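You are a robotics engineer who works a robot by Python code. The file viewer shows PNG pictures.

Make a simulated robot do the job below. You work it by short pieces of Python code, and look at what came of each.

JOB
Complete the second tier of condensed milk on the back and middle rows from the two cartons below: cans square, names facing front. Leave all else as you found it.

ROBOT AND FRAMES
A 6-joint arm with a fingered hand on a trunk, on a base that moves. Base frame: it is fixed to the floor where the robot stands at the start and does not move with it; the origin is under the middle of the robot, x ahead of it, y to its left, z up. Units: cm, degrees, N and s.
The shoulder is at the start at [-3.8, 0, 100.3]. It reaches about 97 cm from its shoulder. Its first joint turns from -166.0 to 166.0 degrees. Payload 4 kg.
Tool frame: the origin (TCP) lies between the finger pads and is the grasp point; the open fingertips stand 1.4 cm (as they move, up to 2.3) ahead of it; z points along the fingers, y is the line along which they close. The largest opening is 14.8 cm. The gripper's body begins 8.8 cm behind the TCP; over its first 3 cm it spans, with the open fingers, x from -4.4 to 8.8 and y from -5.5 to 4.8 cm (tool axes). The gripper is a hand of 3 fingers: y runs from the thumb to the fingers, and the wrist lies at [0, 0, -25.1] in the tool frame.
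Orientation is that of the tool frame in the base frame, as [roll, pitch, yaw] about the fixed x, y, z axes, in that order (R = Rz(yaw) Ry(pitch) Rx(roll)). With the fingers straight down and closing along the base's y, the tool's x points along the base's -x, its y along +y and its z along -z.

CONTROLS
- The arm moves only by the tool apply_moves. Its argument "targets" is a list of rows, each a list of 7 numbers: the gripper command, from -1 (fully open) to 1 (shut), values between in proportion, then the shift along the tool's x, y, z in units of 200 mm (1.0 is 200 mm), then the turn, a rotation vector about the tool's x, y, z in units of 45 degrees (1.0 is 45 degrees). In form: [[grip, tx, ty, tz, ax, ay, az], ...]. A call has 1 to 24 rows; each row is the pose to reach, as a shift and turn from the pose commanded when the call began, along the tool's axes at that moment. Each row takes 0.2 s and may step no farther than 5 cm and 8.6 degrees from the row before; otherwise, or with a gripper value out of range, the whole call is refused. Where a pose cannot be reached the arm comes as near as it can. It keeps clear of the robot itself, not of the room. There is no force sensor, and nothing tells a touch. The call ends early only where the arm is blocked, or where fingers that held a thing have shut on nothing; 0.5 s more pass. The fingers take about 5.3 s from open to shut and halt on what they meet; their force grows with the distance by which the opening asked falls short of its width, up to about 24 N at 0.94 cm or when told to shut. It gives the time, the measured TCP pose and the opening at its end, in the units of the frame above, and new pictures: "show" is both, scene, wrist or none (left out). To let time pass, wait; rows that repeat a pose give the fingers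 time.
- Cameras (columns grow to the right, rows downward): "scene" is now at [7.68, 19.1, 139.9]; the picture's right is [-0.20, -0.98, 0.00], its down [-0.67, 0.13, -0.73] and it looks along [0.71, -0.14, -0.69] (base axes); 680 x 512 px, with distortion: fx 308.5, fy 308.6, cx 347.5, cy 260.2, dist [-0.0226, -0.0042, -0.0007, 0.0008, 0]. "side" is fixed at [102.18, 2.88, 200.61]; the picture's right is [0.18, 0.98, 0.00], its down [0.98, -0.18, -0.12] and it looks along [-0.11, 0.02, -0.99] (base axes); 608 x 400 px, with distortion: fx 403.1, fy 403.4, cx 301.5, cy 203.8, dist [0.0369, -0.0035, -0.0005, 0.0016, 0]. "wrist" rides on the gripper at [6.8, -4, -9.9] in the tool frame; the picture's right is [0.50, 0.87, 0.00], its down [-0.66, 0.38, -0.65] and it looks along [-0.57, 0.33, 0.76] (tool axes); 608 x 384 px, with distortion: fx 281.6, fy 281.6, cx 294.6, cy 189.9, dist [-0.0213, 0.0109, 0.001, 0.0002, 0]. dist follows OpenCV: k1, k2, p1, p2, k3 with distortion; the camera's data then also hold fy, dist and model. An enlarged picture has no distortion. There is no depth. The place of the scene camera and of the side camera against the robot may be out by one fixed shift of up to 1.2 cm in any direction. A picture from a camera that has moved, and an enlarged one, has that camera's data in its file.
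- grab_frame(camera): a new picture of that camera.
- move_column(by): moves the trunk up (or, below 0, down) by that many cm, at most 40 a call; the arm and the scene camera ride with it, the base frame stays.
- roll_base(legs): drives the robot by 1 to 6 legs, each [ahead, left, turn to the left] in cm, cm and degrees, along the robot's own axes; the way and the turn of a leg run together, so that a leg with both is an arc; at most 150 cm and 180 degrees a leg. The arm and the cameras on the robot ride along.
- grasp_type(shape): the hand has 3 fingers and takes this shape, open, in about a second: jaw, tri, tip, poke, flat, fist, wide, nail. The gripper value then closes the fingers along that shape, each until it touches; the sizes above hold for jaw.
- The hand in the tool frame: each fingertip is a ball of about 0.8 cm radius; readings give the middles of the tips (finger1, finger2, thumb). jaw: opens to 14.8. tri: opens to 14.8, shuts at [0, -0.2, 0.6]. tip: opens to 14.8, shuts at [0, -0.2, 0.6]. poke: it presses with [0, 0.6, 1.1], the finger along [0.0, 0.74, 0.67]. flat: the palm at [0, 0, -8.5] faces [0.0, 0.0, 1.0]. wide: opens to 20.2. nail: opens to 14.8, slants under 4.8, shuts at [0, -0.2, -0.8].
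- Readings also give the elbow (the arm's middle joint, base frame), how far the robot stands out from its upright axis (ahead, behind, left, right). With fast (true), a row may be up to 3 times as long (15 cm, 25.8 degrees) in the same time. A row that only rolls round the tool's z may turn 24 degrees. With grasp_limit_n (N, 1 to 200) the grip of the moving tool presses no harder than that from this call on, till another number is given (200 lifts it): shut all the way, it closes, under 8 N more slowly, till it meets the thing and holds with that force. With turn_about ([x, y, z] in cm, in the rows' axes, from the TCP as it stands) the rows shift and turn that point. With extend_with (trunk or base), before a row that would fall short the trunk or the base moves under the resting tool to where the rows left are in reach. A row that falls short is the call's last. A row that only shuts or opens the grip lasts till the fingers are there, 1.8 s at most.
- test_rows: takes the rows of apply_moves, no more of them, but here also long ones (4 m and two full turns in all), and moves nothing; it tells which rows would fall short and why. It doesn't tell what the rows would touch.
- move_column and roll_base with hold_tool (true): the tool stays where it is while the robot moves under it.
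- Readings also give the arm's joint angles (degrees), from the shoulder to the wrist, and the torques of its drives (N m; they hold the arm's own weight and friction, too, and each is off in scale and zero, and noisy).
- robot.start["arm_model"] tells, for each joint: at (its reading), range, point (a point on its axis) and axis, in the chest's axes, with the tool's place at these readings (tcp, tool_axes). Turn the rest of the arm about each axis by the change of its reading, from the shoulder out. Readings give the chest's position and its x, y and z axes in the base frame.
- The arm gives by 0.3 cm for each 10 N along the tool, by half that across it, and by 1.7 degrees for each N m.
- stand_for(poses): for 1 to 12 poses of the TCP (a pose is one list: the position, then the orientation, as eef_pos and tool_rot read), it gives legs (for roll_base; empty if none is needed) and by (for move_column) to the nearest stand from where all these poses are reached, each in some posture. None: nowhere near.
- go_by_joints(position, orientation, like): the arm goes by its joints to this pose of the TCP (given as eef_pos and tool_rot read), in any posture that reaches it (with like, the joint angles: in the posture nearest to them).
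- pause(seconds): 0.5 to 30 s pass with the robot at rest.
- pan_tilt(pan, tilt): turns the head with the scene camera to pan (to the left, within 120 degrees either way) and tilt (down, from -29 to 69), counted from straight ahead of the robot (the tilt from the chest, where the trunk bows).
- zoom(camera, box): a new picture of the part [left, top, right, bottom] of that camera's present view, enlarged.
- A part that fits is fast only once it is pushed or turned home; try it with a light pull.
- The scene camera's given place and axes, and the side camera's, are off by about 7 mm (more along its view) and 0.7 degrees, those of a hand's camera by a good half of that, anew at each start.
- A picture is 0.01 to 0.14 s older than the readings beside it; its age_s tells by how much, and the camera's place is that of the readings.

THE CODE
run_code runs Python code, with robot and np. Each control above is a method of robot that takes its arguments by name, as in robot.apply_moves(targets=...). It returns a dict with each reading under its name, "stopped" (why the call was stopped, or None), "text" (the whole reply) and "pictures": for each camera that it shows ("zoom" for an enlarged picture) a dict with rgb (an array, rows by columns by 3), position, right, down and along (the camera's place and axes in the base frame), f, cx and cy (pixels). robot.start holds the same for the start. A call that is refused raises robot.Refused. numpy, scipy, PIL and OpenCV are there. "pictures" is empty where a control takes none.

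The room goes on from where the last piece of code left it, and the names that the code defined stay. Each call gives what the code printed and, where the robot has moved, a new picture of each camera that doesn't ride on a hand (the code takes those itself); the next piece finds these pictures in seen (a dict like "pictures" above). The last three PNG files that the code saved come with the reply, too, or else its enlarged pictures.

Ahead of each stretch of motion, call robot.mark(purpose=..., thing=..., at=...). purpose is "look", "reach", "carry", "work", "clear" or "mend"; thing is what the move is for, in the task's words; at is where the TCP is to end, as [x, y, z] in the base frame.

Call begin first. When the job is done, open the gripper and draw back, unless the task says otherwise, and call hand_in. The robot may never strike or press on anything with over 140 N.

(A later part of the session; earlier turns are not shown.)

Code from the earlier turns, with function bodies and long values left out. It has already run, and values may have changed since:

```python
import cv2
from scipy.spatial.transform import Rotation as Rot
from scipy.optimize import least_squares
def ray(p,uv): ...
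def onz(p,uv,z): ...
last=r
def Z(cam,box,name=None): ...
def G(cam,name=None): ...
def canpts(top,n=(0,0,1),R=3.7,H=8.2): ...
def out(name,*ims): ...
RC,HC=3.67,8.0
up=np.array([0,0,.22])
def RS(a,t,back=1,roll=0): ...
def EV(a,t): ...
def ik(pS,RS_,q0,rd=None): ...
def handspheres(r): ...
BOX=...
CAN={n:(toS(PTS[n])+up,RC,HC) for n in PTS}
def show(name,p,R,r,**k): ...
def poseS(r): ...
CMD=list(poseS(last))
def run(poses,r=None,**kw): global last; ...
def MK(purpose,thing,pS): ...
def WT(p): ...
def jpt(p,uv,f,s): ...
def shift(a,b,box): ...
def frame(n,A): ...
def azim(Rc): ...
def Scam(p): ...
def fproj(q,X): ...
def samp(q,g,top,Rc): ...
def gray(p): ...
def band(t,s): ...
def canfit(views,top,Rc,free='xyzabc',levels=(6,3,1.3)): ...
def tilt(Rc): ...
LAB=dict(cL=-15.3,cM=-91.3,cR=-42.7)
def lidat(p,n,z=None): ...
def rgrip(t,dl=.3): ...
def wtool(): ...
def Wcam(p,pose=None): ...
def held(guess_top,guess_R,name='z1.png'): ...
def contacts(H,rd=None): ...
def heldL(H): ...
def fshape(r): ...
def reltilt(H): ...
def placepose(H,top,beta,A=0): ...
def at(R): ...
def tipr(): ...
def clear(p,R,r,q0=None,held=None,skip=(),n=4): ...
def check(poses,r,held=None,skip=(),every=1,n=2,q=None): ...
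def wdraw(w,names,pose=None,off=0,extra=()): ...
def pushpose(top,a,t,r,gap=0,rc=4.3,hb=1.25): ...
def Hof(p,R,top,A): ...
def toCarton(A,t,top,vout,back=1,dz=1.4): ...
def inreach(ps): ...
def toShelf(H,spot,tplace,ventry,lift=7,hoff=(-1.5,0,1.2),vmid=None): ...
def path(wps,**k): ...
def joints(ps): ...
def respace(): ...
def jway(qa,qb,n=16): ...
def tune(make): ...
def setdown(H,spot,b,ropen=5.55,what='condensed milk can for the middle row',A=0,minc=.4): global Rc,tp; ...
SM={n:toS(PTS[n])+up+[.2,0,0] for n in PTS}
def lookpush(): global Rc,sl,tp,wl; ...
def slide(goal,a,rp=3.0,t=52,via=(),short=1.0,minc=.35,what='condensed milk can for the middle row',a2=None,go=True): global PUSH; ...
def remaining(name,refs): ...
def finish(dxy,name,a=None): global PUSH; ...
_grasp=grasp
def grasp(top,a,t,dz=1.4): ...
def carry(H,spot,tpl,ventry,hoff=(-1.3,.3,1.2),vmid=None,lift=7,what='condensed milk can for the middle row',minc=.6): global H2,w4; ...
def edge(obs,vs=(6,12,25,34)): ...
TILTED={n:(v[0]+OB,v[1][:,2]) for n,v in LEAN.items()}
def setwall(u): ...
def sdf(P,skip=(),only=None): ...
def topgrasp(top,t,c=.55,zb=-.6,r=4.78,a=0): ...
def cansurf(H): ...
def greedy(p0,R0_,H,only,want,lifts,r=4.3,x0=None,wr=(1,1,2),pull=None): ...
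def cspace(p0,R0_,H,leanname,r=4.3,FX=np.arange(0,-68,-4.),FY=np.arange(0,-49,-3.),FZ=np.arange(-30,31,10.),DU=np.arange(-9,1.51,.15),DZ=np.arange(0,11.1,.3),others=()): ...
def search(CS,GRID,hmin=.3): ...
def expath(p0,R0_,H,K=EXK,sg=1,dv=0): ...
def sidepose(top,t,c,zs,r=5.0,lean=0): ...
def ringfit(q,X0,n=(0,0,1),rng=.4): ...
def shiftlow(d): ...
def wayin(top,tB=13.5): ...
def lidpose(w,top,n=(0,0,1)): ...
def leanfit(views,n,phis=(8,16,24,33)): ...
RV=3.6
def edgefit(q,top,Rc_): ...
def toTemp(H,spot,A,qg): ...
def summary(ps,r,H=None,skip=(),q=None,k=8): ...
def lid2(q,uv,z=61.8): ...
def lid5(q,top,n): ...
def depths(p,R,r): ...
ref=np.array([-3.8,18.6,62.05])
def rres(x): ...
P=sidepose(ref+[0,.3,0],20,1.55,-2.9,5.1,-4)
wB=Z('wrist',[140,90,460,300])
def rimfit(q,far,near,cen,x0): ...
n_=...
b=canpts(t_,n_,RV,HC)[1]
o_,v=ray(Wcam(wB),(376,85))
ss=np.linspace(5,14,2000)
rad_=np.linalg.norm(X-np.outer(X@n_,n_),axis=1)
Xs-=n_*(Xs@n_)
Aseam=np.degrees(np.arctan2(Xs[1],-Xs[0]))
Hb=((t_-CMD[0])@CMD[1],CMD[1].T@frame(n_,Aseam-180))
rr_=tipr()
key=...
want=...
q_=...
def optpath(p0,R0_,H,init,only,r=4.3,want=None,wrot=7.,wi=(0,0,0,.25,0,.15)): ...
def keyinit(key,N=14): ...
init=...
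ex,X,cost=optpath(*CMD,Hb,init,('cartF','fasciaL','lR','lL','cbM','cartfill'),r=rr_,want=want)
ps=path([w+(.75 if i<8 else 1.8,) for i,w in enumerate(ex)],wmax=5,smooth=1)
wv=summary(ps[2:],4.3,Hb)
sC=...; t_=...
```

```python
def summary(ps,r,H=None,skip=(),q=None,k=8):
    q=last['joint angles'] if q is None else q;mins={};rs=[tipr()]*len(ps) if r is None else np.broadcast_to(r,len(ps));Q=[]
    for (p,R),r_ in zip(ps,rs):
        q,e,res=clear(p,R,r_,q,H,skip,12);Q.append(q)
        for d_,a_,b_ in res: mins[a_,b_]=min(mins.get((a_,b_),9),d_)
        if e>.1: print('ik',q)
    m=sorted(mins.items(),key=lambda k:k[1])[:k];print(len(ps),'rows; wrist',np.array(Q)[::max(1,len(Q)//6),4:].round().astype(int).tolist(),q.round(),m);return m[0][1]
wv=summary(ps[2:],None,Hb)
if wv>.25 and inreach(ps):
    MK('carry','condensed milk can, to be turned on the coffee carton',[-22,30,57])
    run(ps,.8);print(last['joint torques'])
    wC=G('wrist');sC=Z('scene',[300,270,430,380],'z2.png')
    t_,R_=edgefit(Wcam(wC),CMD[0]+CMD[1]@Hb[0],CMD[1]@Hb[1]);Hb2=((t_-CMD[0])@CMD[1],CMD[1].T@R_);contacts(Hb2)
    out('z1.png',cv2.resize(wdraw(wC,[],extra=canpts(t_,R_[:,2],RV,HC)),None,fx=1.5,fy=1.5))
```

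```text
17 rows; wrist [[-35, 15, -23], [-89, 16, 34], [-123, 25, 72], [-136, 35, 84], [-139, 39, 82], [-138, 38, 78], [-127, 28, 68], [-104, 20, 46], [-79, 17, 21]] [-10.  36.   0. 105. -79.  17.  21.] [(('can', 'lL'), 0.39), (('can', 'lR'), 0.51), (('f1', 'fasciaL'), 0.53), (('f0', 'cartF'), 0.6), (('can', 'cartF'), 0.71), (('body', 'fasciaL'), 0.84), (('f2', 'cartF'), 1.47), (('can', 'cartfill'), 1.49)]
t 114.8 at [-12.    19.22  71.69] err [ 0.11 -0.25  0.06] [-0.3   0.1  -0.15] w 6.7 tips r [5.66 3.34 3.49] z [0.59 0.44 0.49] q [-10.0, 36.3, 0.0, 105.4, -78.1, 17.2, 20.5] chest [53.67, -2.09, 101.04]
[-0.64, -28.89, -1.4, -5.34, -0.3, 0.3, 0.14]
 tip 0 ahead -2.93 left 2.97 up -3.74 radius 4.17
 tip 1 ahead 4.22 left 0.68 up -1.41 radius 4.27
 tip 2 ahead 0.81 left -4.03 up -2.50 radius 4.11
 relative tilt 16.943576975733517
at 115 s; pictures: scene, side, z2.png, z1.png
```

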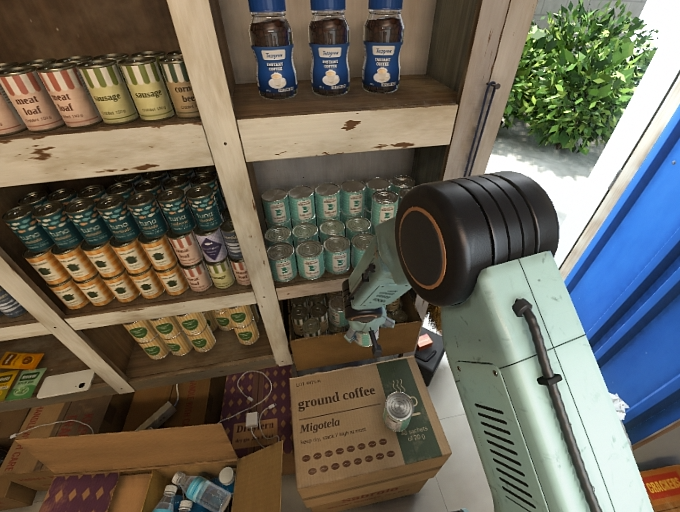

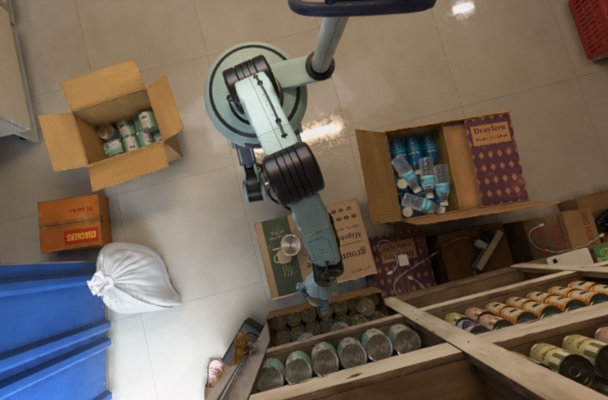

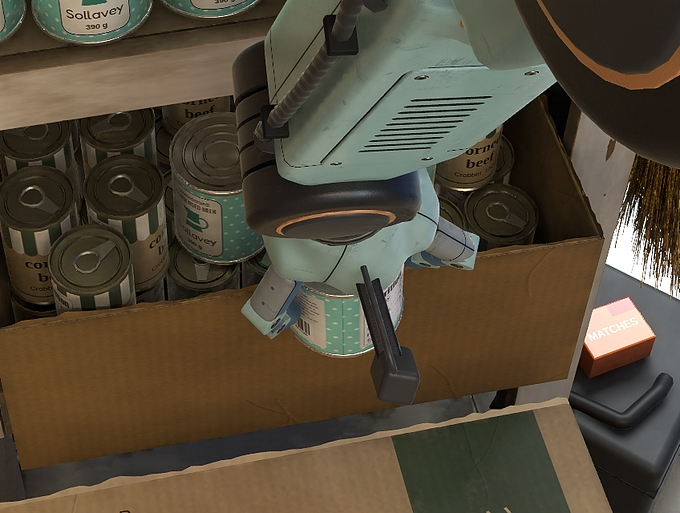

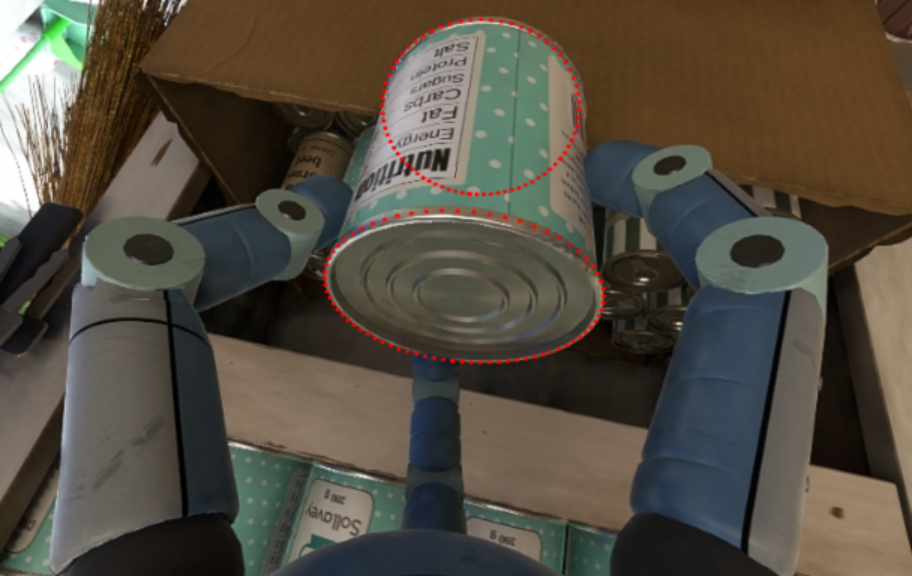

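```python
pp,Rp,ps=toTemp(Hb2,[-24,31.5,58.17],-52,[-20,45,0,110,-30,30,90]);wv=summary(ps[:-3],None,Hb2)
if wv>.5 and inreach(ps):
    MK('carry','condensed milk can, to be turned on the coffee carton',pp)
    run(ps,.8);print(last['joint torques'])
    MK('clear','condensed milk can on the coffee carton',pp);run([ps[-1]],6.3)
    wC=G('wrist');sC=Z('scene',[305,268,418,353],'z2.png')
    t_,R_=edgefit(Wcam(wC),np.array([-24,31.5,58.25]),frame([0,0,1],-52));print('t2',t_,tilt(R_));CAN['t2']=(np.r_[t_[:2],58.24],RC,HC);LAB['t2']=-52
    out('z1.png',wdraw(wC,[],extra=canpts(t_,R_[:,2],RV,HC)))
```

```text
[-21.76  50.43   0.    89.32 -15.81  46.36  85.31] 3.288529350873567e-11
18 rows; wrist [[-77, 18, 23], [-64, 24, 35], [-51, 30, 48], [-39, 36, 62], [-26, 42, 75], [-16, 45, 86]] [-21.  58.   0.  85. -17.  43.  86.] [(('can', 'coffee'), 1.21), (('can', 'cartF'), 2.4), (('f0', 'coffee'), 4.64), (('f2', 'coffee'), 5.83), (('f0', 'cartF'), 6.0), (('f1', 'fasciaL'), 6.6), (('f1', 'coffee'), 6.88), (('f1', 'cartF'), 7.67)]
t 119.5 at [-24.99  30.94  56.4 ] err [ 0.19 -0.12  0.12] [ 0.05  0.08 -0.11] w 6.62 tips r [5.61 3.46 3.49] z [0.59 0.53 0.49] q [-21.1, 59.4, 0.0, 83.7, -16.7, 43.2, 86.0] chest [53.65, -2.08, 101.04]
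[-0.93, -28.16, -1.37, -2.87, -0.05, 0.34, 0.08]
t 121.0 at [-24.96  30.99  56.24] err [ 0.23 -0.08 -0.04] [-0.03  0.02 -0.08] w 11.12 tips r [6.41 6.14 6.25] z [0.62 0.64 0.62] q [-21.1, 59.6, 0.0, 83.7, -16.9, 42.8, 86.2] chest [53.64, -2.09, 101.04]
t2 [-24.01  31.14  57.94] [-0.72 -1.1 ]
at 121 s; pictures: scene, side, z2.png, z1.png
```

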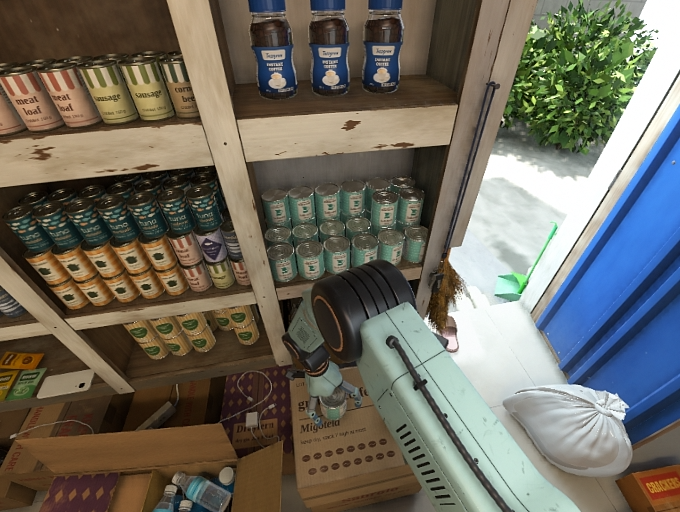

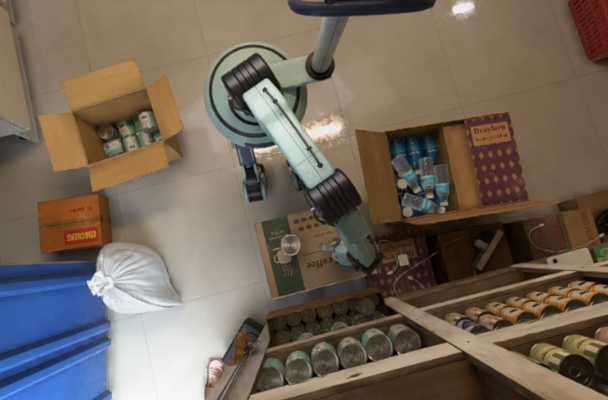

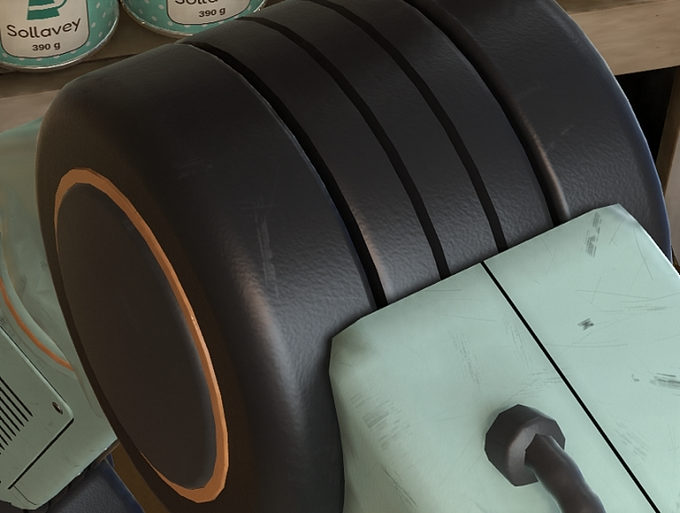

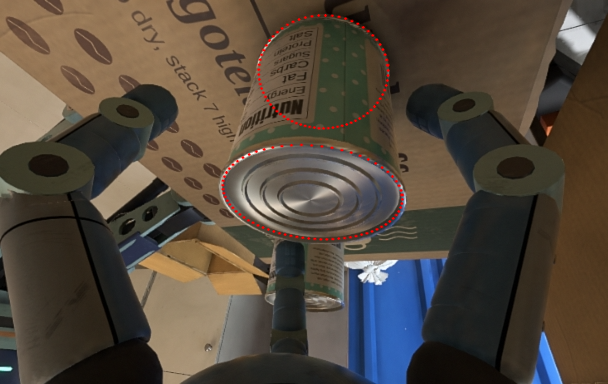

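```python
def grasp(top,a,t,dz=1.4):
    if t>=45: return np.array(top)+(.63-(50-t)*.03)*EV(a,t)[0]-[0,0,3.16]
    return _grasp(top,a,t,dz)
setwall(-7.85);top=CAN['lR'][0];QB=[0,60,0,75,30,-25,30]
for A in (10,15,20):
    for t in (46,48,50): show('A%d t%d'%(A,t),grasp(top,A,t),RS(A,t,0),5.5,q0=QB,n=6)
A=15;t=48;pg=grasp(top,A,t);Rg=RS(A,t,0)
Hnone=(np.array([0,0,4.])*0+Rg.T@np.array([0,0,4.]),Rg.T)
_cs=cansurf
def cansurf(H): return np.array([[0,0,-12.]]) if H is Hnone else _cs(H)
init=keyinit([[0,0,0,0,0,0],[-2.5,.7,2.4,0,0,0],[-5.5,1.4,4.7,0,0,0],[-9,2,6.6,0,0,0],[-14,2.5,9,0,0,0]],12)
want=dict(cartF=(.8,0),fasciaL=(.8,0),lR=(.45,0),cbR=(.45,0),lL=(.5,0))
exin,X,cost=optpath(pg,Rg,Hnone,init,('cartF','fasciaL','lR','lL','cbR','cbM'),r=5.5,want=want,wi=(0,0,0,.2,.1,.2));print(X,cost)
for p,R in exin: print(clear(p,R,5.5,QB,None,(),4))
```

```text
A10 t46 [ 4.   12.01 58.89] [  0.  67.   0.  73.  22. -18.  45.] 0.0 [(0.41, 'f0', 'lR'), (0.46, 'f1', 'lR'), (0.46, 'f2', 'lR'), (1.0, 'f1', 'cbR'), (1.29, 'body', 'cartF'), (1.39, 'f0', 'cbB1')]
A10 t48 [ 4.06 12.   58.89] [  0.  67.   0.  74.  20. -21.  48.] 0.0 [(0.41, 'f0', 'lR'), (0.43, 'f1', 'lR'), (0.43, 'f2', 'lR'), (0.86, 'f1', 'cbR'), (0.92, 'body', 'cartF'), (1.45, 'f0', 'cbB1')]
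A10 t50 [ 4.12 11.99 58.89] [  0.  67.   0.  74.  18. -24.  49.] 0.0 [(0.41, 'f1', 'lR'), (0.41, 'f2', 'lR'), (0.42, 'f0', 'lR'), (0.57, 'body', 'cartF'), (0.72, 'f1', 'cbR'), (1.52, 'f0', 'cbB1')]
A15 t46 [ 3.99 11.97 58.89] [ -1.  67.   0.  72.  37. -19.  35.] 0.0 [(0.41, 'f0', 'lR'), (0.46, 'f1', 'lR'), (0.46, 'f2', 'lR'), (1.37, 'body', 'cartF'), (1.43, 'f1', 'cbR'), (1.57, 'f0', 'cbB1')]
A15 t48 [ 4.05 11.95 58.89] [ -1.  67.   0.  73.  34. -22.  39.] 0.0 [(0.41, 'f0', 'lR'), (0.43, 'f1', 'lR'), (0.43, 'f2', 'lR'), (1.01, 'body', 'cartF'), (1.29, 'f1', 'cbR'), (1.63, 'f0', 'cbB1')]
A15 t50 [ 4.11 11.94 58.89] [ -1.  68.   0.  73.  31. -24.  42.] 0.0 [(0.41, 'f1', 'lR'), (0.41, 'f2', 'lR'), (0.42, 'f0', 'lR'), (0.66, 'body', 'cartF'), (1.14, 'f1', 'cbR'), (1.6, 'f1', 'cartfill')]
A20 t46 [ 3.98 11.93 58.89] [ -2.  67.   0.  71.  51. -21.  26.] 0.0 [(0.41, 'f0', 'lR'), (0.46, 'f1', 'lR'), (0.46, 'f2', 'lR'), (1.15, 'f2', 'lL'), (1.5, 'body', 'cartF'), (1.7, 'f1', 'cartfill')]
A20 t48 [ 4.04 11.91 58.89] [ -3.  68.   0.  71.  47. -23.  30.] 0.0 [(0.41, 'f0', 'lR'), (0.43, 'f1', 'lR'), (0.43, 'f2', 'lR'), (1.15, 'body', 'cartF'), (1.15, 'f2', 'lL'), (1.65, 'f1', 'cartfill')]
A20 t50 [ 4.09 11.88 58.89] [ -3.  68.   0.  72.  43. -26.  34.] 0.0 [(0.41, 'f1', 'lR'), (0.41, 'f2', 'lR'), (0.42, 'f0', 'lR'), (0.82, 'body', 'cartF'), (1.14, 'f2', 'lL'), (1.56, 'f1', 'cbR')]
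[[ -0.8    0.2    0.65  -0.16  -0.58  -0.02]
 [ -1.64   0.42   1.16  -0.31  -0.06   0.08]
 [ -2.5    0.63   1.71  -1.4   -0.59   0.99]
 [ -3.24   0.83   2.49  -3.71   0.01   3.4 ]
 [ -4.33   1.04   3.44  -5.82   1.12   4.11]
 [ -5.6    1.25   4.32  -7.77  -0.61   4.98]
 [ -7.25   1.46   5.68  -7.77  -4.64   4.35]
 [ -8.54   1.67   6.52  -5.62  -4.14   3.7 ]
 [ -9.88   1.88   7.24  -2.82  -2.94   1.89]
 [-11.23   2.08   7.88  -0.99  -1.77   0.64]
 [-12.61   2.29   8.46  -0.23  -0.8    0.14]
 [-14.     2.5    9.     0.     0.     0.  ]] 0.3816100115770327
(array([ -1.55,  65.7 ,   0.  ,  76.09,  31.57, -23.76,  41.19]), np.float64(0.0), [(0.45, 'f0', 'lR'), (0.63, 'f2', 'lR'), (0.65, 'f1', 'lR'), (0.89, 'body', 'cartF')])
(array([ -1.78,  64.13,   0.  ,  78.73,  31.39, -24.35,  41.43]), np.float64(0.0), [(0.8, 'body', 'cartF'), (0.91, 'f0', 'lR'), (0.96, 'f2', 'lR'), (1.02, 'f1', 'lR')])
(array([ -2.04,  62.82,   0.  ,  81.86,  29.24, -26.73,  42.6 ]), np.float64(0.0), [(0.8, 'cam', 'fasciaL'), (0.9, 'f1', 'cartF'), (1.03, 'body', 'cartF'), (1.38, 'f2', 'lR')])
(array([ -2.18,  61.12,   0.  ,  84.62,  28.02, -27.65,  40.61]), np.float64(0.0), [(0.8, 'cam', 'fasciaL'), (0.8, 'f1', 'cartF'), (1.79, 'body', 'cartF'), (1.89, 'f2', 'lR')])
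(array([ -2.84,  58.97,   0.  ,  87.71,  30.71, -28.48,  36.58]), np.float64(0.0), [(0.8, 'f1', 'cartF'), (1.14, 'cam', 'fasciaL'), (1.41, 'f0', 'fasciaL'), (1.72, 'f2', 'cartF')])
(array([ -3.37,  57.49,   0.  ,  92.13,  28.32, -33.34,  37.99]), np.float64(0.0), [(0.8, 'f0', 'fasciaL'), (0.8, 'f1', 'cartF'), (0.8, 'f2', 'cartF'), (2.62, 'cam', 'fasciaL')])
(array([ -3.82,  55.84,   0.  ,  98.03,  24.51, -40.95,  43.61]), np.float64(0.0), [(0.77, 'f0', 'fasciaL'), (0.77, 'f2', 'cartF'), (0.78, 'f1', 'cartF'), (3.73, 'f0', 'boardL')])
(array([ -3.75,  53.5 ,   0.  , 101.46,  23.14, -40.77,  46.82]), np.float64(0.0), [(0.8, 'f1', 'cartF'), (1.05, 'f0', 'fasciaL'), (1.05, 'f2', 'cartF'), (4.09, 'f0', 'boardL')])
(array([ -3.88,  51.09,   0.  , 104.39,  23.35, -39.39,  49.85]), np.float64(0.0), [(0.91, 'f1', 'cartF'), (1.35, 'f2', 'cartF'), (1.55, 'f0', 'fasciaL'), (4.5, 'f0', 'boardL')])
(array([ -4.09,  48.92,   0.  , 107.19,  23.68, -38.42,  51.77]), np.float64(0.0), [(1.44, 'f2', 'cartF'), (1.84, 'f1', 'cartF'), (2.37, 'f0', 'fasciaL'), (5.06, 'f0', 'boardL')])
(array([ -4.36,  47.04,   0.  , 109.98,  23.93, -38.18,  52.64]), np.float64(0.0), [(2.04, 'f2', 'cartF'), (3.18, 'f1', 'cartF'), (3.21, 'f0', 'fasciaL'), (5.86, 'f0', 'boardL')])
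(array([ -4.71,  45.32,   0.  , 112.78,  24.16, -38.39,  53.  ]), np.float64(0.0), [(3.02, 'f2', 'cartF'), (4.24, 'f0', 'fasciaL'), (4.63, 'f1', 'cartF'), (6.8, 'f0', 'boardL')])
at 121 s; pictures: none, as the robot has not moved
```

```python
def Hrock(pg,Rg,top,name,A,t,b):
    h,e,z=EV(A,t);piv=np.array(top)-.35*h-[0,0,5.45];Q=Rot.from_rotvec(np.cross(h,[0,0,1])*np.radians(b)).as_matrix()
    return (piv+Q@(np.array(top)-piv)+[0,0,.15]-pg)@Rg,Rg.T@Q@frame([0,0,1],name)
class HU(tuple): pass
def union(*Hs):
    u=HU(Hs[0]);u.all=Hs;return u
def cansurf(H):
    if H is Hnone: return np.array([[0,0,-12.]])
    return np.vstack([_cs(h)[::2] for h in H.all]) if isinstance(H,HU) else _cs(H)
Ha,Hc=Hrock(pg,Rg,top,30,A,t,8),Hrock(pg,Rg,top,30,A,t,18)
init=keyinit([[0,0,0,0,0,0],[-2.3,.5,1.5,0,-3,0],[-4.6,1,3.8,0,-14,0],[-7,1.3,6.6,0,-22,0],[-9.5,1.5,9.3,0,-20,0],[-13,1.5,10.8,0,-10,0],[-18,1.5,11.5,0,0,0]],14)
want=dict(cartF=(.8,.8),fasciaL=(.8,.8),cbR=(.45,.1),lL=(.5,.5),cartfill=(.5,lambda k:.35*np.minimum(k,2)))
ex,X,cost=optpath(pg,Rg,union(Ha,Hc),init,('cartF','fasciaL','lL','cbR','cbM','cartfill'),r=[3.7,4.8,4.8],want=want,wi=(0,0,0,.2,.05,.2));print(X,cost)
for p,R in ex: print(at(R).round(),clear(p,R,[3.7,4.8,4.8],QB,Ha,('lR',),3))
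```

```text
[[ -0.97   0.11   1.03  -0.36   0.07   0.15]
 [ -1.87   0.21   1.69  -1.29  -1.84   0.64]
 [ -2.64   0.32   2.44  -2.4   -4.42   1.54]
 [ -3.29   0.43   3.51  -2.87  -5.88   2.06]
 [ -4.12   0.54   4.66  -3.24  -8.53   2.27]
 [ -5.27   0.64   5.75  -1.68 -14.17   1.2 ]
 [ -6.38   0.75   6.93  -0.46 -17.47   0.35]
 [ -7.55   0.86   8.1    0.05 -18.73  -0.04]
 [ -8.88   0.96   9.17   0.17 -18.22  -0.15]
 [-10.47   1.07  10.04   0.15 -15.84  -0.12]
 [-12.23   1.18  10.6    0.08 -12.53  -0.06]
 [-14.11   1.29  10.98   0.03  -8.63  -0.02]
 [-16.04   1.39  11.26   0.01  -4.39  -0.01]
 [-18.     1.5   11.5    0.     0.     0.  ]] 0.34361332865393784
[15. 48.] (array([ -1.47,  64.91,   0.  ,  76.73,  32.34, -23.1 ,  40.02]), np.float64(0.0), [(0.74, 'can', 'cbR'), (0.81, 'can', 'cartfill'), (1.09, 'body', 'cartF')])
[15. 50.] (array([ -1.72,  63.58,   0.  ,  80.73,  28.25, -27.44,  43.79]), np.float64(0.0), [(0.8, 'cam', 'fasciaL'), (0.9, 'body', 'cartF'), (1.13, 'can', 'cbR')])
[14. 53.] (array([ -1.88,  62.56,   0.  ,  84.52,  24.25, -32.57,  47.05]), np.float64(0.0), [(0.8, 'cam', 'fasciaL'), (0.91, 'f1', 'cartF'), (1.14, 'body', 'cartF')])
[14. 54.] (array([ -1.98,  61.  ,   0.  ,  87.72,  22.3 , -35.53,  48.69]), np.float64(0.0), [(0.8, 'f1', 'cartF'), (0.98, 'cam', 'fasciaL'), (1.71, 'f0', 'fasciaL')])
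[14. 57.] (array([ -2.13,  59.67,   0.  ,  91.5 ,  20.11, -40.41,  51.12]), np.float64(0.0), [(0.8, 'f0', 'fasciaL'), (0.8, 'f1', 'cartF'), (2.07, 'cam', 'fasciaL')])
[13. 62.] (array([ -2.18,  59.41,   0.  ,  95.98,  16.9 , -49.4 ,  57.3 ]), np.float64(0.0), [(0.8, 'f0', 'fasciaL'), (0.81, 'f1', 'cartF'), (2.18, 'f2', 'cartF')])
[12. 65.] (array([ -2.31,  58.5 ,   0.  ,  99.66,  15.76, -54.98,  60.74]), np.float64(0.0), [(1.26, 'f1', 'cartF'), (1.27, 'f0', 'fasciaL'), (2.12, 'can', 'cartF')])
[12. 66.] (array([ -2.5 ,  56.84,   0.  , 103.21,  15.49, -57.92,  62.23]), np.float64(0.0), [(1.48, 'can', 'cartF'), (1.55, 'f0', 'fasciaL'), (1.97, 'f1', 'cartF')])
[12. 66.] (array([ -2.7 ,  54.49,   0.  , 106.85,  15.63, -58.66,  62.55]), np.float64(0.0), [(0.74, 'can', 'cartF'), (1.85, 'f0', 'fasciaL'), (2.83, 'f1', 'cartF')])
[12. 63.] (array([ -2.89,  51.48,   0.  , 110.59,  16.09, -57.07,  62.03]), np.float64(0.0), [(1.21, 'can', 'cartF'), (2.76, 'f0', 'fasciaL'), (3.54, 'f1', 'cartF')])
[13. 60.] (array([ -3.11,  48.46,   0.  , 114.04,  16.83, -54.31,  61.05]), np.float64(0.0), [(2.47, 'can', 'cartF'), (4.19, 'f0', 'fasciaL'), (4.46, 'f1', 'cartF')])
[13. 56.] (array([ -3.33,  45.48,   0.  , 117.12,  17.89, -50.67,  59.7 ]), np.float64(0.0), [(3.45, 'can', 'cartF'), (5.18, 'f2', 'cartF'), (5.79, 'f0', 'fasciaL')])
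[14. 52.] (array([ -3.55,  42.59,   0.  , 119.8 ,  19.31, -46.41,  57.96]), np.float64(0.0), [(4.12, 'can', 'cartF'), (6.2, 'f2', 'cartF'), (7.41, 'f1', 'cartF')])
[15. 48.] (array([ -3.78,  39.82,   0.  , 122.08,  21.19, -41.79,  55.74]), np.float64(0.0), [(4.76, 'can', 'cartF'), (7.61, 'f2', 'cartF'), (9.18, 'f0', 'fasciaL')])
at 121 s; pictures: none, as the robot has not moved
```

```python
def mk():
    p1=CMD[0]+[0,0,7];qa,_=ik(p1,CMD[1],last['joint angles']);qb,_=ik(exin[-1][0]+[-2.5,.5,2],exin[-1][1],QB)
    return (path([(p1,CMD[1],2.5)]+jway(qa,qb)+[exin[-3]+(2.0,)],vmax=4,wmax=8),)
ps,=tune(mk);rs=[6.3]*4+[5.5]*(len(ps)-4)
if summary(ps,rs)>.4:
    MK('reach','condensed milk can at the back of the corned beef carton',pg)
    run(ps,rs)
    wh=G('wrist');sC=Z('scene',[330,268,430,343],'z2.png')
    out('z1.png',cv2.resize(wdraw(wh,['lR','lL','cbR'],extra=[np.array([[BOX['cartF'][1],v,62.05] for v in np.arange(3,22,.3)]),np.array([[BOX['fasciaL'][0],v,BOX['fasciaL'][4]] for v in np.arange(1,30,.3)])]),None,fx=2,fy=2,interpolation=cv2.INTER_CUBIC))
    for A0 in (24,32,40):
        o=canfit([Wcam(wh)],top,frame([0,0,1],A0),'xyzc',levels=(3,1.3));print(o[0]-top,azim(o[1]),o[2])
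```

```text
d5 0 good [np.float64(-0.8), np.float64(-0.4), np.float64(-0.0)] rows 17
17 rows; wrist [[-17, 43, 86], [-16, 45, 85], [-9, 33, 80], [0, 13, 73], [7, -5, 68], [16, -23, 60], [23, -38, 54], [24, -39, 53], [24, -38, 52]] [ -4.  49.   0. 107.  24. -38.  52.] [(('f0', 't2'), 0.36), (('f2', 'cartF'), 1.44), (('f1', 't2'), 1.59), (('f1', 'cartF'), 1.84), (('f0', 'fasciaL'), 2.37), (('f2', 't2'), 2.57), (('f0', 'cartF'), 2.85), (('f0', 'coffee'), 4.19)]
at 121 s; pictures: scene, side
```

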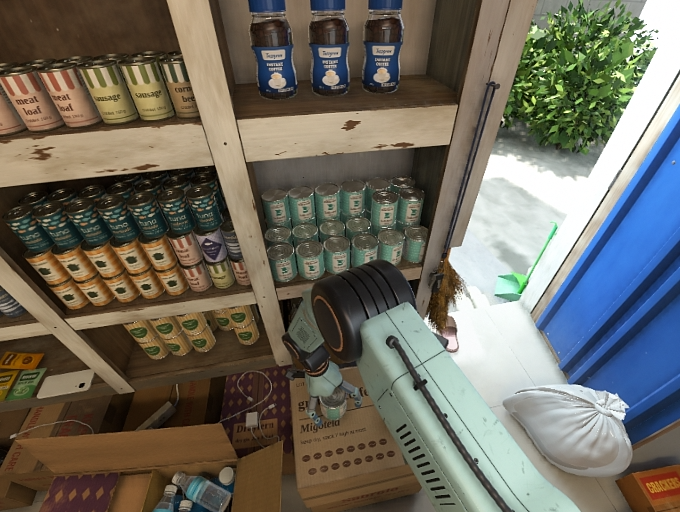

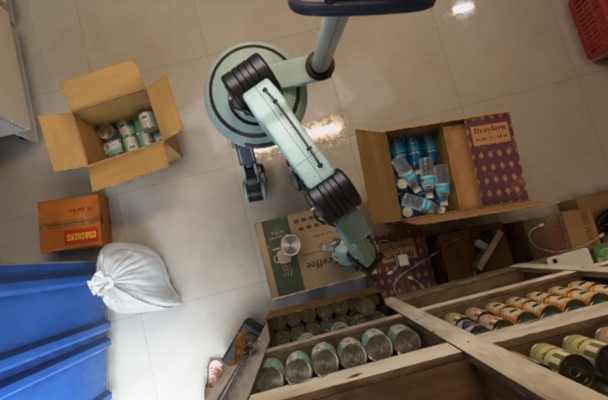

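```python
MK('reach','condensed milk can at the back of the corned beef carton',pg)
run(ps,rs)
wh=G('wrist');sC=Z('scene',[330,268,430,343],'z2.png')
def lowlines(): return [np.array([[BOX['cartF'][1],v,62.05] for v in np.arange(3,30,.3)]),np.array([[BOX['fasciaL'][0],v,BOX['fasciaL'][4]] for v in np.arange(1,35,.3)])]
out('z1.png',cv2.resize(wdraw(wh,['lR','lL','cbR'],extra=lowlines()),None,fx=2,fy=2,interpolation=cv2.INTER_CUBIC))
for A0 in (24,32,40):
    o=canfit([Wcam(wh)],top,frame([0,0,1],A0),'xyzc',levels=(3,1.3));print(o[0]-top,azim(o[1]),o[2])
```

```text
t 124.9 at [-7.05 13.87 66.51] err [ 0.13 -0.16 -0.26] [-0.05  0.19 -0.04] w 9.31 tips r [5.48 5.42 5.5 ] z [0.53 0.57 0.61] q [-4.0, 49.2, 0.0, 106.7, 24.1, -38.1, 51.4] chest [53.64, -2.08, 101.04]
[-0.86  1.13  2.21] 11.935508573100797 [0.17]
[ 0.55  0.36 -0.31] 27.358865511671983 [0.21]
[ 0.49  0.05 -0.43] 33.20349025034306 [0.22]
at 125 s; pictures: scene, side, z2.png, z1.png
```

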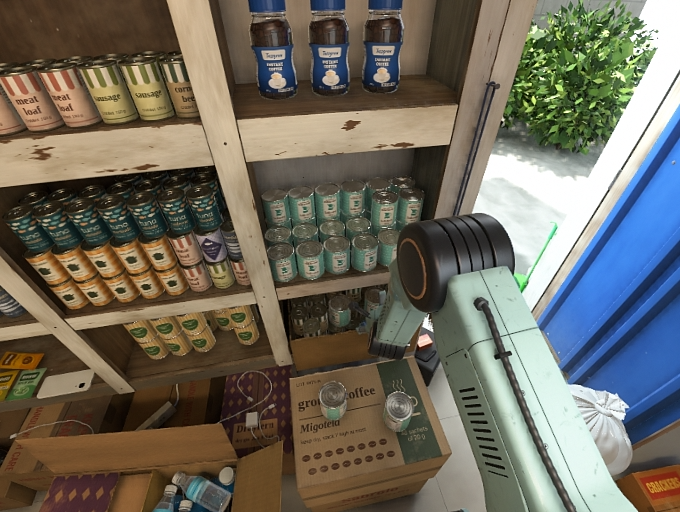

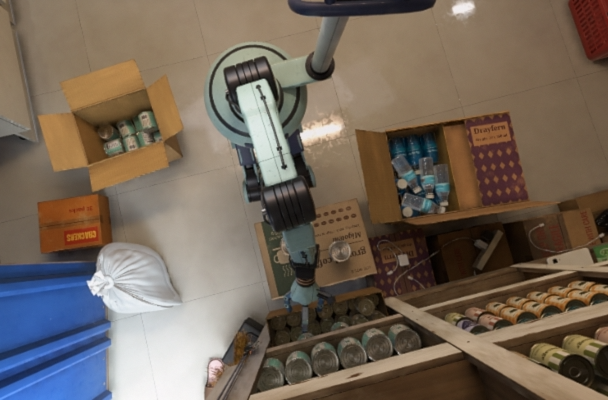

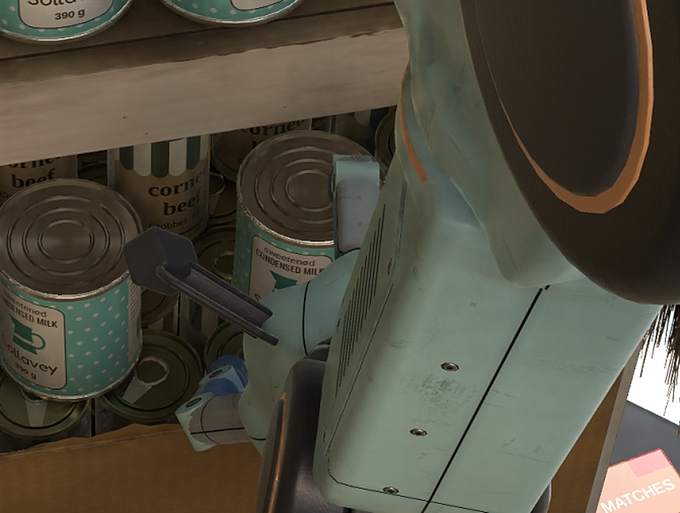

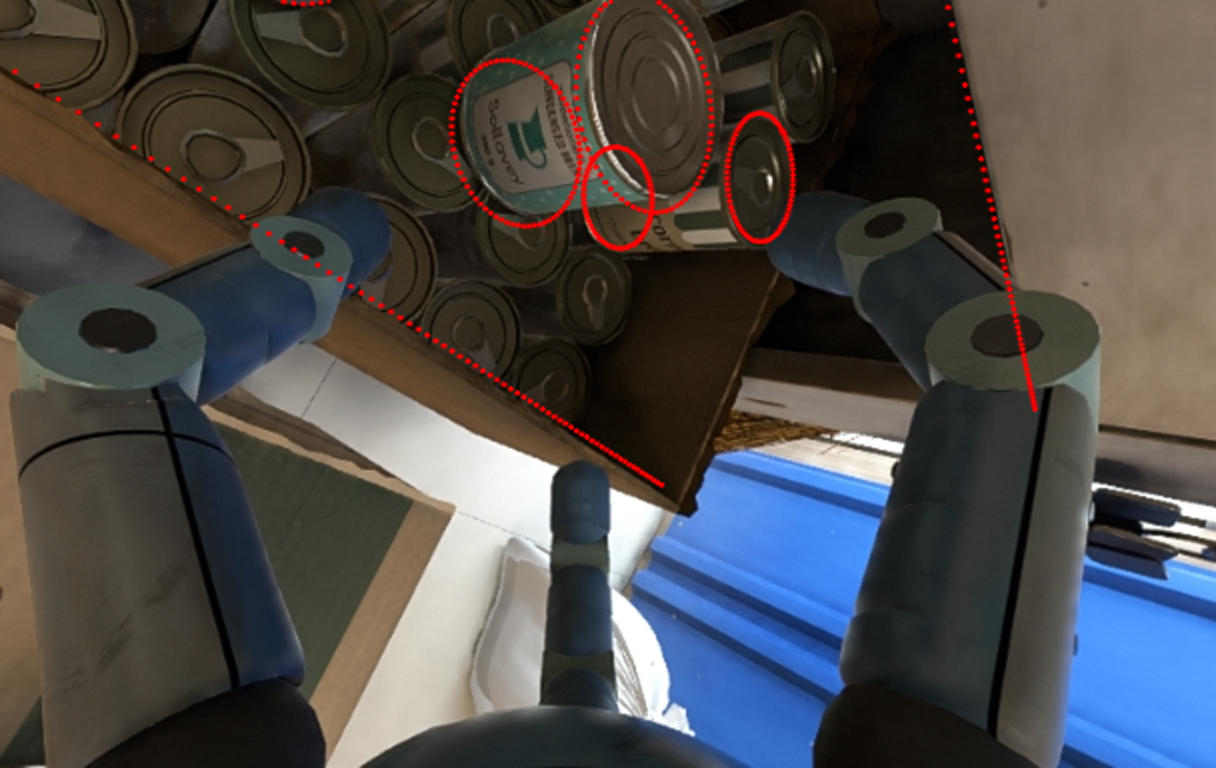

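```python
qs=Scam(sC);X,s=ringfit(qs,onz(qs,(307,186),61.8),rng=.3);print('scene',X+up,s,'lL',lidat(sC,SM['lL'])[0])
wz=Z('wrist',[200,0,400,126]);q=Wcam(wz);X2,s=ringfit(q,onz(Wcam(wh),(327,45),61.9),rng=.3);print('wrist',X2+up,s)
for A0 in (22,30,38):
    o=canfit([q],X2+up,frame([0,0,1],A0),'xyzc',levels=(3,1.3));print(o[0],azim(o[1]),o[2])
t_,R_=edgefit(q,X2+up,frame([0,0,1],30));print(t_,tilt(R_))
out('z1.png',wdraw(wz,[],extra=canpts(t_,R_[:,2],RV,HC)))
```

```text
scene [ 4.03 12.04 62.02] 0.9854385164833495 lL [ 3.29 24.22 62.  ]
wrist [ 4.2  12.03 62.12] 1.010907838040266
[ 4.15 12.11 62.2 ] 18.787254119643553 [0.36]
[ 4.18 12.07 62.15] 31.89677915034172 [0.93]
[ 4.18 12.07 62.15] 31.88845185923234 [0.93]
[ 4.54 11.79 61.86] [ 0.3  -0.46]
at 125 s; pictures: z1.png
```

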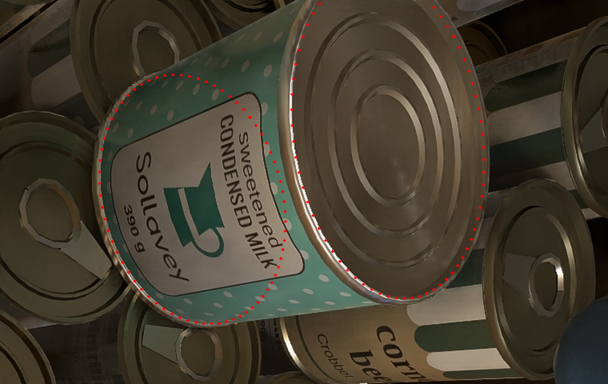

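```python
RV=3.54
CAN['lR']=(np.array([4.2,12.05,62.12]),3.62,HC);LAB['lR']=31.9;top=CAN['lR'][0];BOX['cartF'][5]=62.2;BOX['fasciaL'][4]=73.25
A=17;t=46;pg=grasp(top,A,t);Rg=RS(A,t,0);Hnone=(Rg.T@np.array([0,0,4.]),Rg.T)
def reltoend(p0,R0_,H,P): 
    cen=H[0]-4*H[1][:,2];return list(P[0]+P[1]@cen-p0-R0_@cen)+list(np.degrees(Rot.from_matrix(P[1]@R0_.T).as_rotvec()))
init=keyinit([[0,0,0,0,0,0],[-2.5,.6,1.8,-1,-1,1],[-5,1.1,3.6,-5,-1,4],[-8,1.5,5.8,-7,-5,4],reltoend(pg,Rg,Hnone,CMD)],12)
want=dict(cartF=(.8,0),fasciaL=(.8,0),lR=(.5,0),cbR=(.5,0),lL=(.5,0))
exin,X,cost=optpath(pg,Rg,Hnone,init,('cartF','fasciaL','lR','lL','cbR','cbM'),r=5.5,want=want,wi=(0,0,0,.2,.1,.2));print(cost)
ps=path([w+(1.2,) for w in exin[-2::-1]]+[(pg,Rg,.9)],wmax=4,smooth=1)
if summary(ps,5.5)>.38 and inreach(ps):
    run(ps,5.5);print(last['joint torques'])
    if np.linalg.norm(poseS(last)[0]-CMD[0])<.45:
        run([ps[-1]],.8);print(last['joint torques'])
    wh=G('wrist');Ha=Hrock(pg,Rg,top,31.9,A,t,8)
    t_,R_=edgefit(Wcam(wh),pg+Rg@Ha[0],Rg@Ha[1]);print(t_,tilt(R_));H0=((t_-CMD[0])@CMD[1],CMD[1].T@R_);contacts(H0)
    out('z1.png',cv2.resize(wdraw(wh,[],extra=canpts(t_,R_[:,2],RV,HC)),None,fx=1.5,fy=1.5))
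```

```text
0.4490471378176206
14 rows; wrist [[24, -38, 50], [26, -39, 45], [29, -41, 40], [31, -37, 37], [32, -32, 38], [34, -26, 39], [43, -20, 31]] [ -2.  68.   0.  70.  46. -19.  28.] [(('f0', 'lR'), 0.3), (('f2', 'lR'), 0.44), (('f1', 'lR'), 0.44), (('f0', 'fasciaL'), 0.5), (('f2', 'cartF'), 0.57), (('f1', 'cartF'), 0.69), (('cam', 'fasciaL'), 0.76), (('f1', 'cbR'), 0.95)]
at 125 s; pictures: none, as the robot has not moved
```

```python
if inreach(ps):
    run(ps,5.5);print(last['joint torques'])
    if np.linalg.norm(poseS(last)[0]-CMD[0])<.45:
        run([ps[-1]],.8);print(last['joint torques'])
    wh=G('wrist');Ha=Hrock(pg,Rg,top,31.9,A,t,8)
    t_,R_=edgefit(Wcam(wh),pg+Rg@Ha[0],Rg@Ha[1]);print(t_,tilt(R_));H0=((t_-CMD[0])@CMD[1],CMD[1].T@R_);contacts(H0)
    out('z1.png',cv2.resize(wdraw(wh,[],extra=canpts(t_,R_[:,2],RV,HC)),None,fx=1.5,fy=1.5))
```

```text
t 128.0 at [ 4.86 11.96 58.97] err [0.17 0.06 0.01] [-0.15  0.3  -0.35] w 9.31 tips r [5.48 5.42 5.5 ] z [0.53 0.57 0.61] q [-1.7, 67.8, 0.0, 69.1, 47.5, -18.3, 26.6] chest [53.64, -2.09, 101.04]
[0.01, -32.19, -1.1, -4.46, -0.1, -0.35, 0.11]
t 129.5 at [ 4.66 12.   59.08] err [-0.03  0.1   0.12] [ 0.21  0.66 -0.18] w 7.4 tips r [4.01 4.81 4.48] z [0.56 0.52 0.44] q [-1.6, 67.4, 0.0, 69.5, 48.1, -17.7, 26.1] chest [53.49, -2.04, 100.88]
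[1.17, -28.33, -1.24, -4.37, -0.06, -0.36, 0.03]
[ 3.59 12.21 62.25] [-4.58  5.2 ]
 tip 0 ahead 4.22 left -0.16 up -1.23 radius 4.22
 tip 1 ahead -0.80 left -3.91 up -5.42 radius 3.99
 tip 2 ahead -0.28 left 4.28 up -4.88 radius 4.29
 relative tilt 40.210681057837974
at 130 s; pictures: scene, side, z1.png
```

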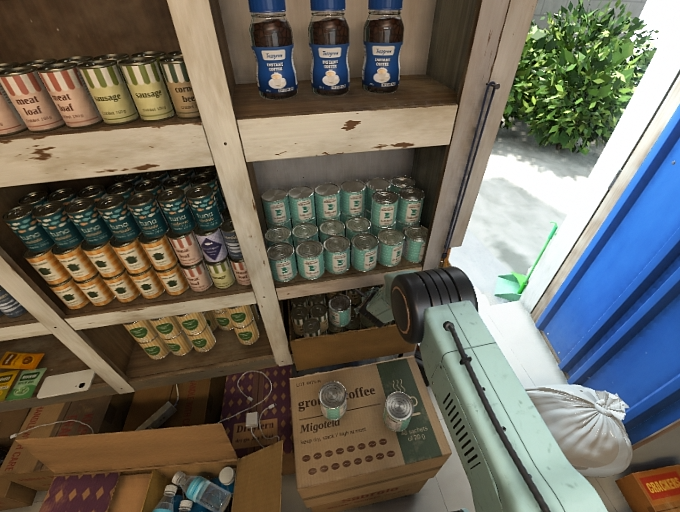

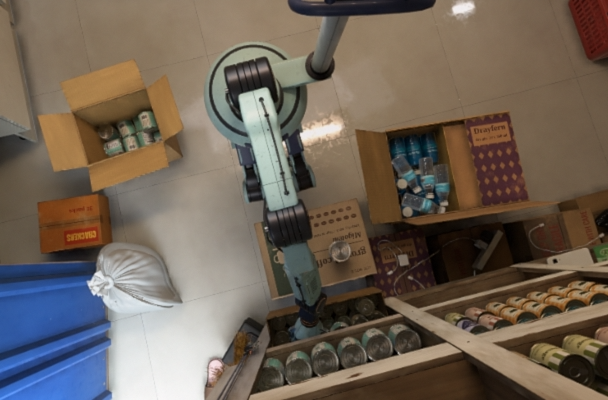

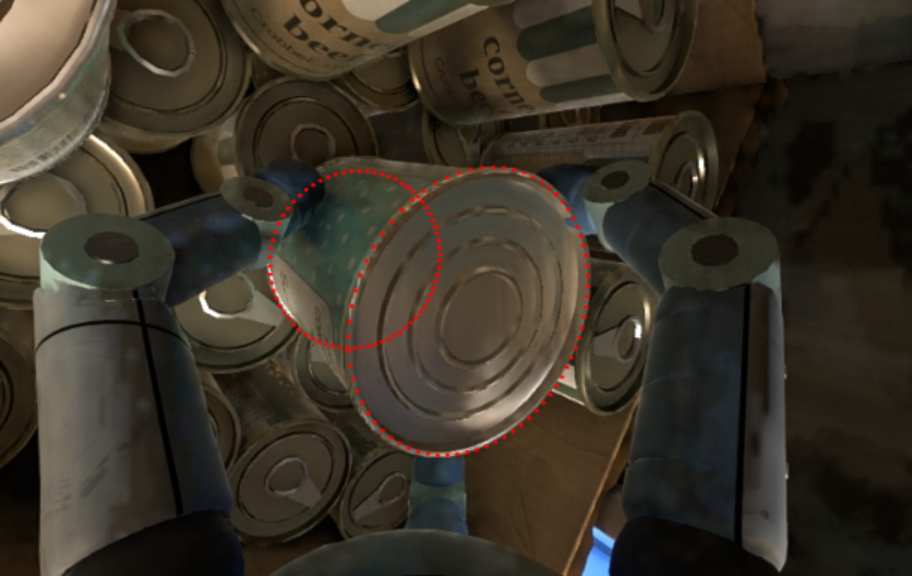

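```python
CAN.pop('lR');Ha,Hc=Hrock(pg,Rg,top,31.9,A,t,6),Hrock(pg,Rg,top,31.9,A,t,17)
init=keyinit([[0,0,0,0,0,0],[-2.5,.5,1.8,-1,-3,0],[-4.6,1,4.2,-3,-9,2],[-7,1.3,6.8,0,-19,0],[-9.7,1.5,9.4,0,-20,0],[-13,1.5,11.3,0,-12,0],[-16.5,2,13,0,-2,0]],14)
want=dict(cartF=(.8,.9),fasciaL=(.85,.8),cbR=(.45,lambda k:np.minimum(.2*k,.5)),lL=(.5,.5),cartfill=(.5,lambda k:.35*np.minimum(k,2)))
ex,X,cost=optpath(pg,Rg,union(Ha,Hc),init,('cartF','fasciaL','lL','cbR','cbM','cartfill'),r=[3.9,4.9,4.8],want=want,wi=(0,0,0,.2,.05,.2));print(cost)
ps=path([w+(1.1 if i<7 else 1.9,) for i,w in enumerate(ex)],wmax=5,smooth=1)
summary(ps,None,Hc);wv=summary(ps[2:],None,Ha)
if wv>.4 and inreach(ps):
    MK('carry','condensed milk can for the middle row',[8,18,91])
    run(ps,.8);print(last['joint torques'])
    wh=G('wrist');Hm=Hrock(pg,Rg,top,31.9,A,t,13)
    t_,R_=edgefit(Wcam(wh),CMD[0]+CMD[1]@Hm[0],CMD[1]@Hm[1]);print(t_,tilt(R_));H0=((t_-CMD[0])@CMD[1],CMD[1].T@R_);contacts(H0)
    out('z1.png',cv2.resize(wdraw(wh,[],extra=canpts(t_,R_[:,2],RV,HC)),None,fx=1.5,fy=1.5));sC=Z('scene',[305,268,435,366],'z2.png')
```

```text
0.3097496357338086
17 rows; wrist [[43, -20, 31], [33, -27, 39], [28, -34, 42], [26, -37, 46], [22, -44, 53], [20, -49, 58], [20, -51, 60], [22, -45, 57], [27, -37, 52]] [ -5.  38.   0. 118.  27. -37.  52.] [(('can', 'cartfill'), -0.26), (('can', 'cbR'), -0.01), (('f0', 'fasciaL'), 0.42), (('f1', 'cartF'), 0.7), (('cam', 'fasciaL'), 0.76), (('body', 'cartF'), 0.96), (('can', 'cartF'), 1.02), (('f1', 'cbR'), 1.15)]
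15 rows; wrist [[33, -27, 39], [28, -34, 42], [26, -37, 46], [22, -44, 53], [20, -49, 58], [20, -51, 60], [22, -45, 57], [27, -37, 52]] [ -5.  38.   0. 118.  27. -37.  52.] [(('f0', 'fasciaL'), 0.42), (('can', 'cartF'), 0.62), (('can', 'cbR'), 0.7), (('f1', 'cartF'), 0.7), (('cam', 'fasciaL'), 0.76), (('body', 'cartF'), 0.96), (('can', 'cartfill'), 1.35), (('f2', 'cartF'), 1.94)]
t 133.4 at [-11.94  13.75  72.07] err [-0.11 -0.15  0.09] [0.03 0.09 0.18] w 7.33 tips r [3.46 4.9  4.64] z [0.55 0.6  0.47] q [-4.6, 38.1, 0.0, 119.0, 26.2, -37.5, 52.7] chest [53.68, -2.05, 100.9]
[0.13, -27.85, -1.82, -4.15, -0.16, -1.2, 0.21]
[-13.84  14.27  74.79] [-15.52   1.13]
 tip 0 ahead 4.40 left 0.43 up -1.86 radius 4.42
 tip 1 ahead -0.41 left -4.19 up -5.00 radius 4.21
 tip 2 ahead -0.80 left 3.92 up -5.09 radius 4.00
 relative tilt 32.6500516618533
at 133 s; pictures: scene, side, z1.png, z2.png
```

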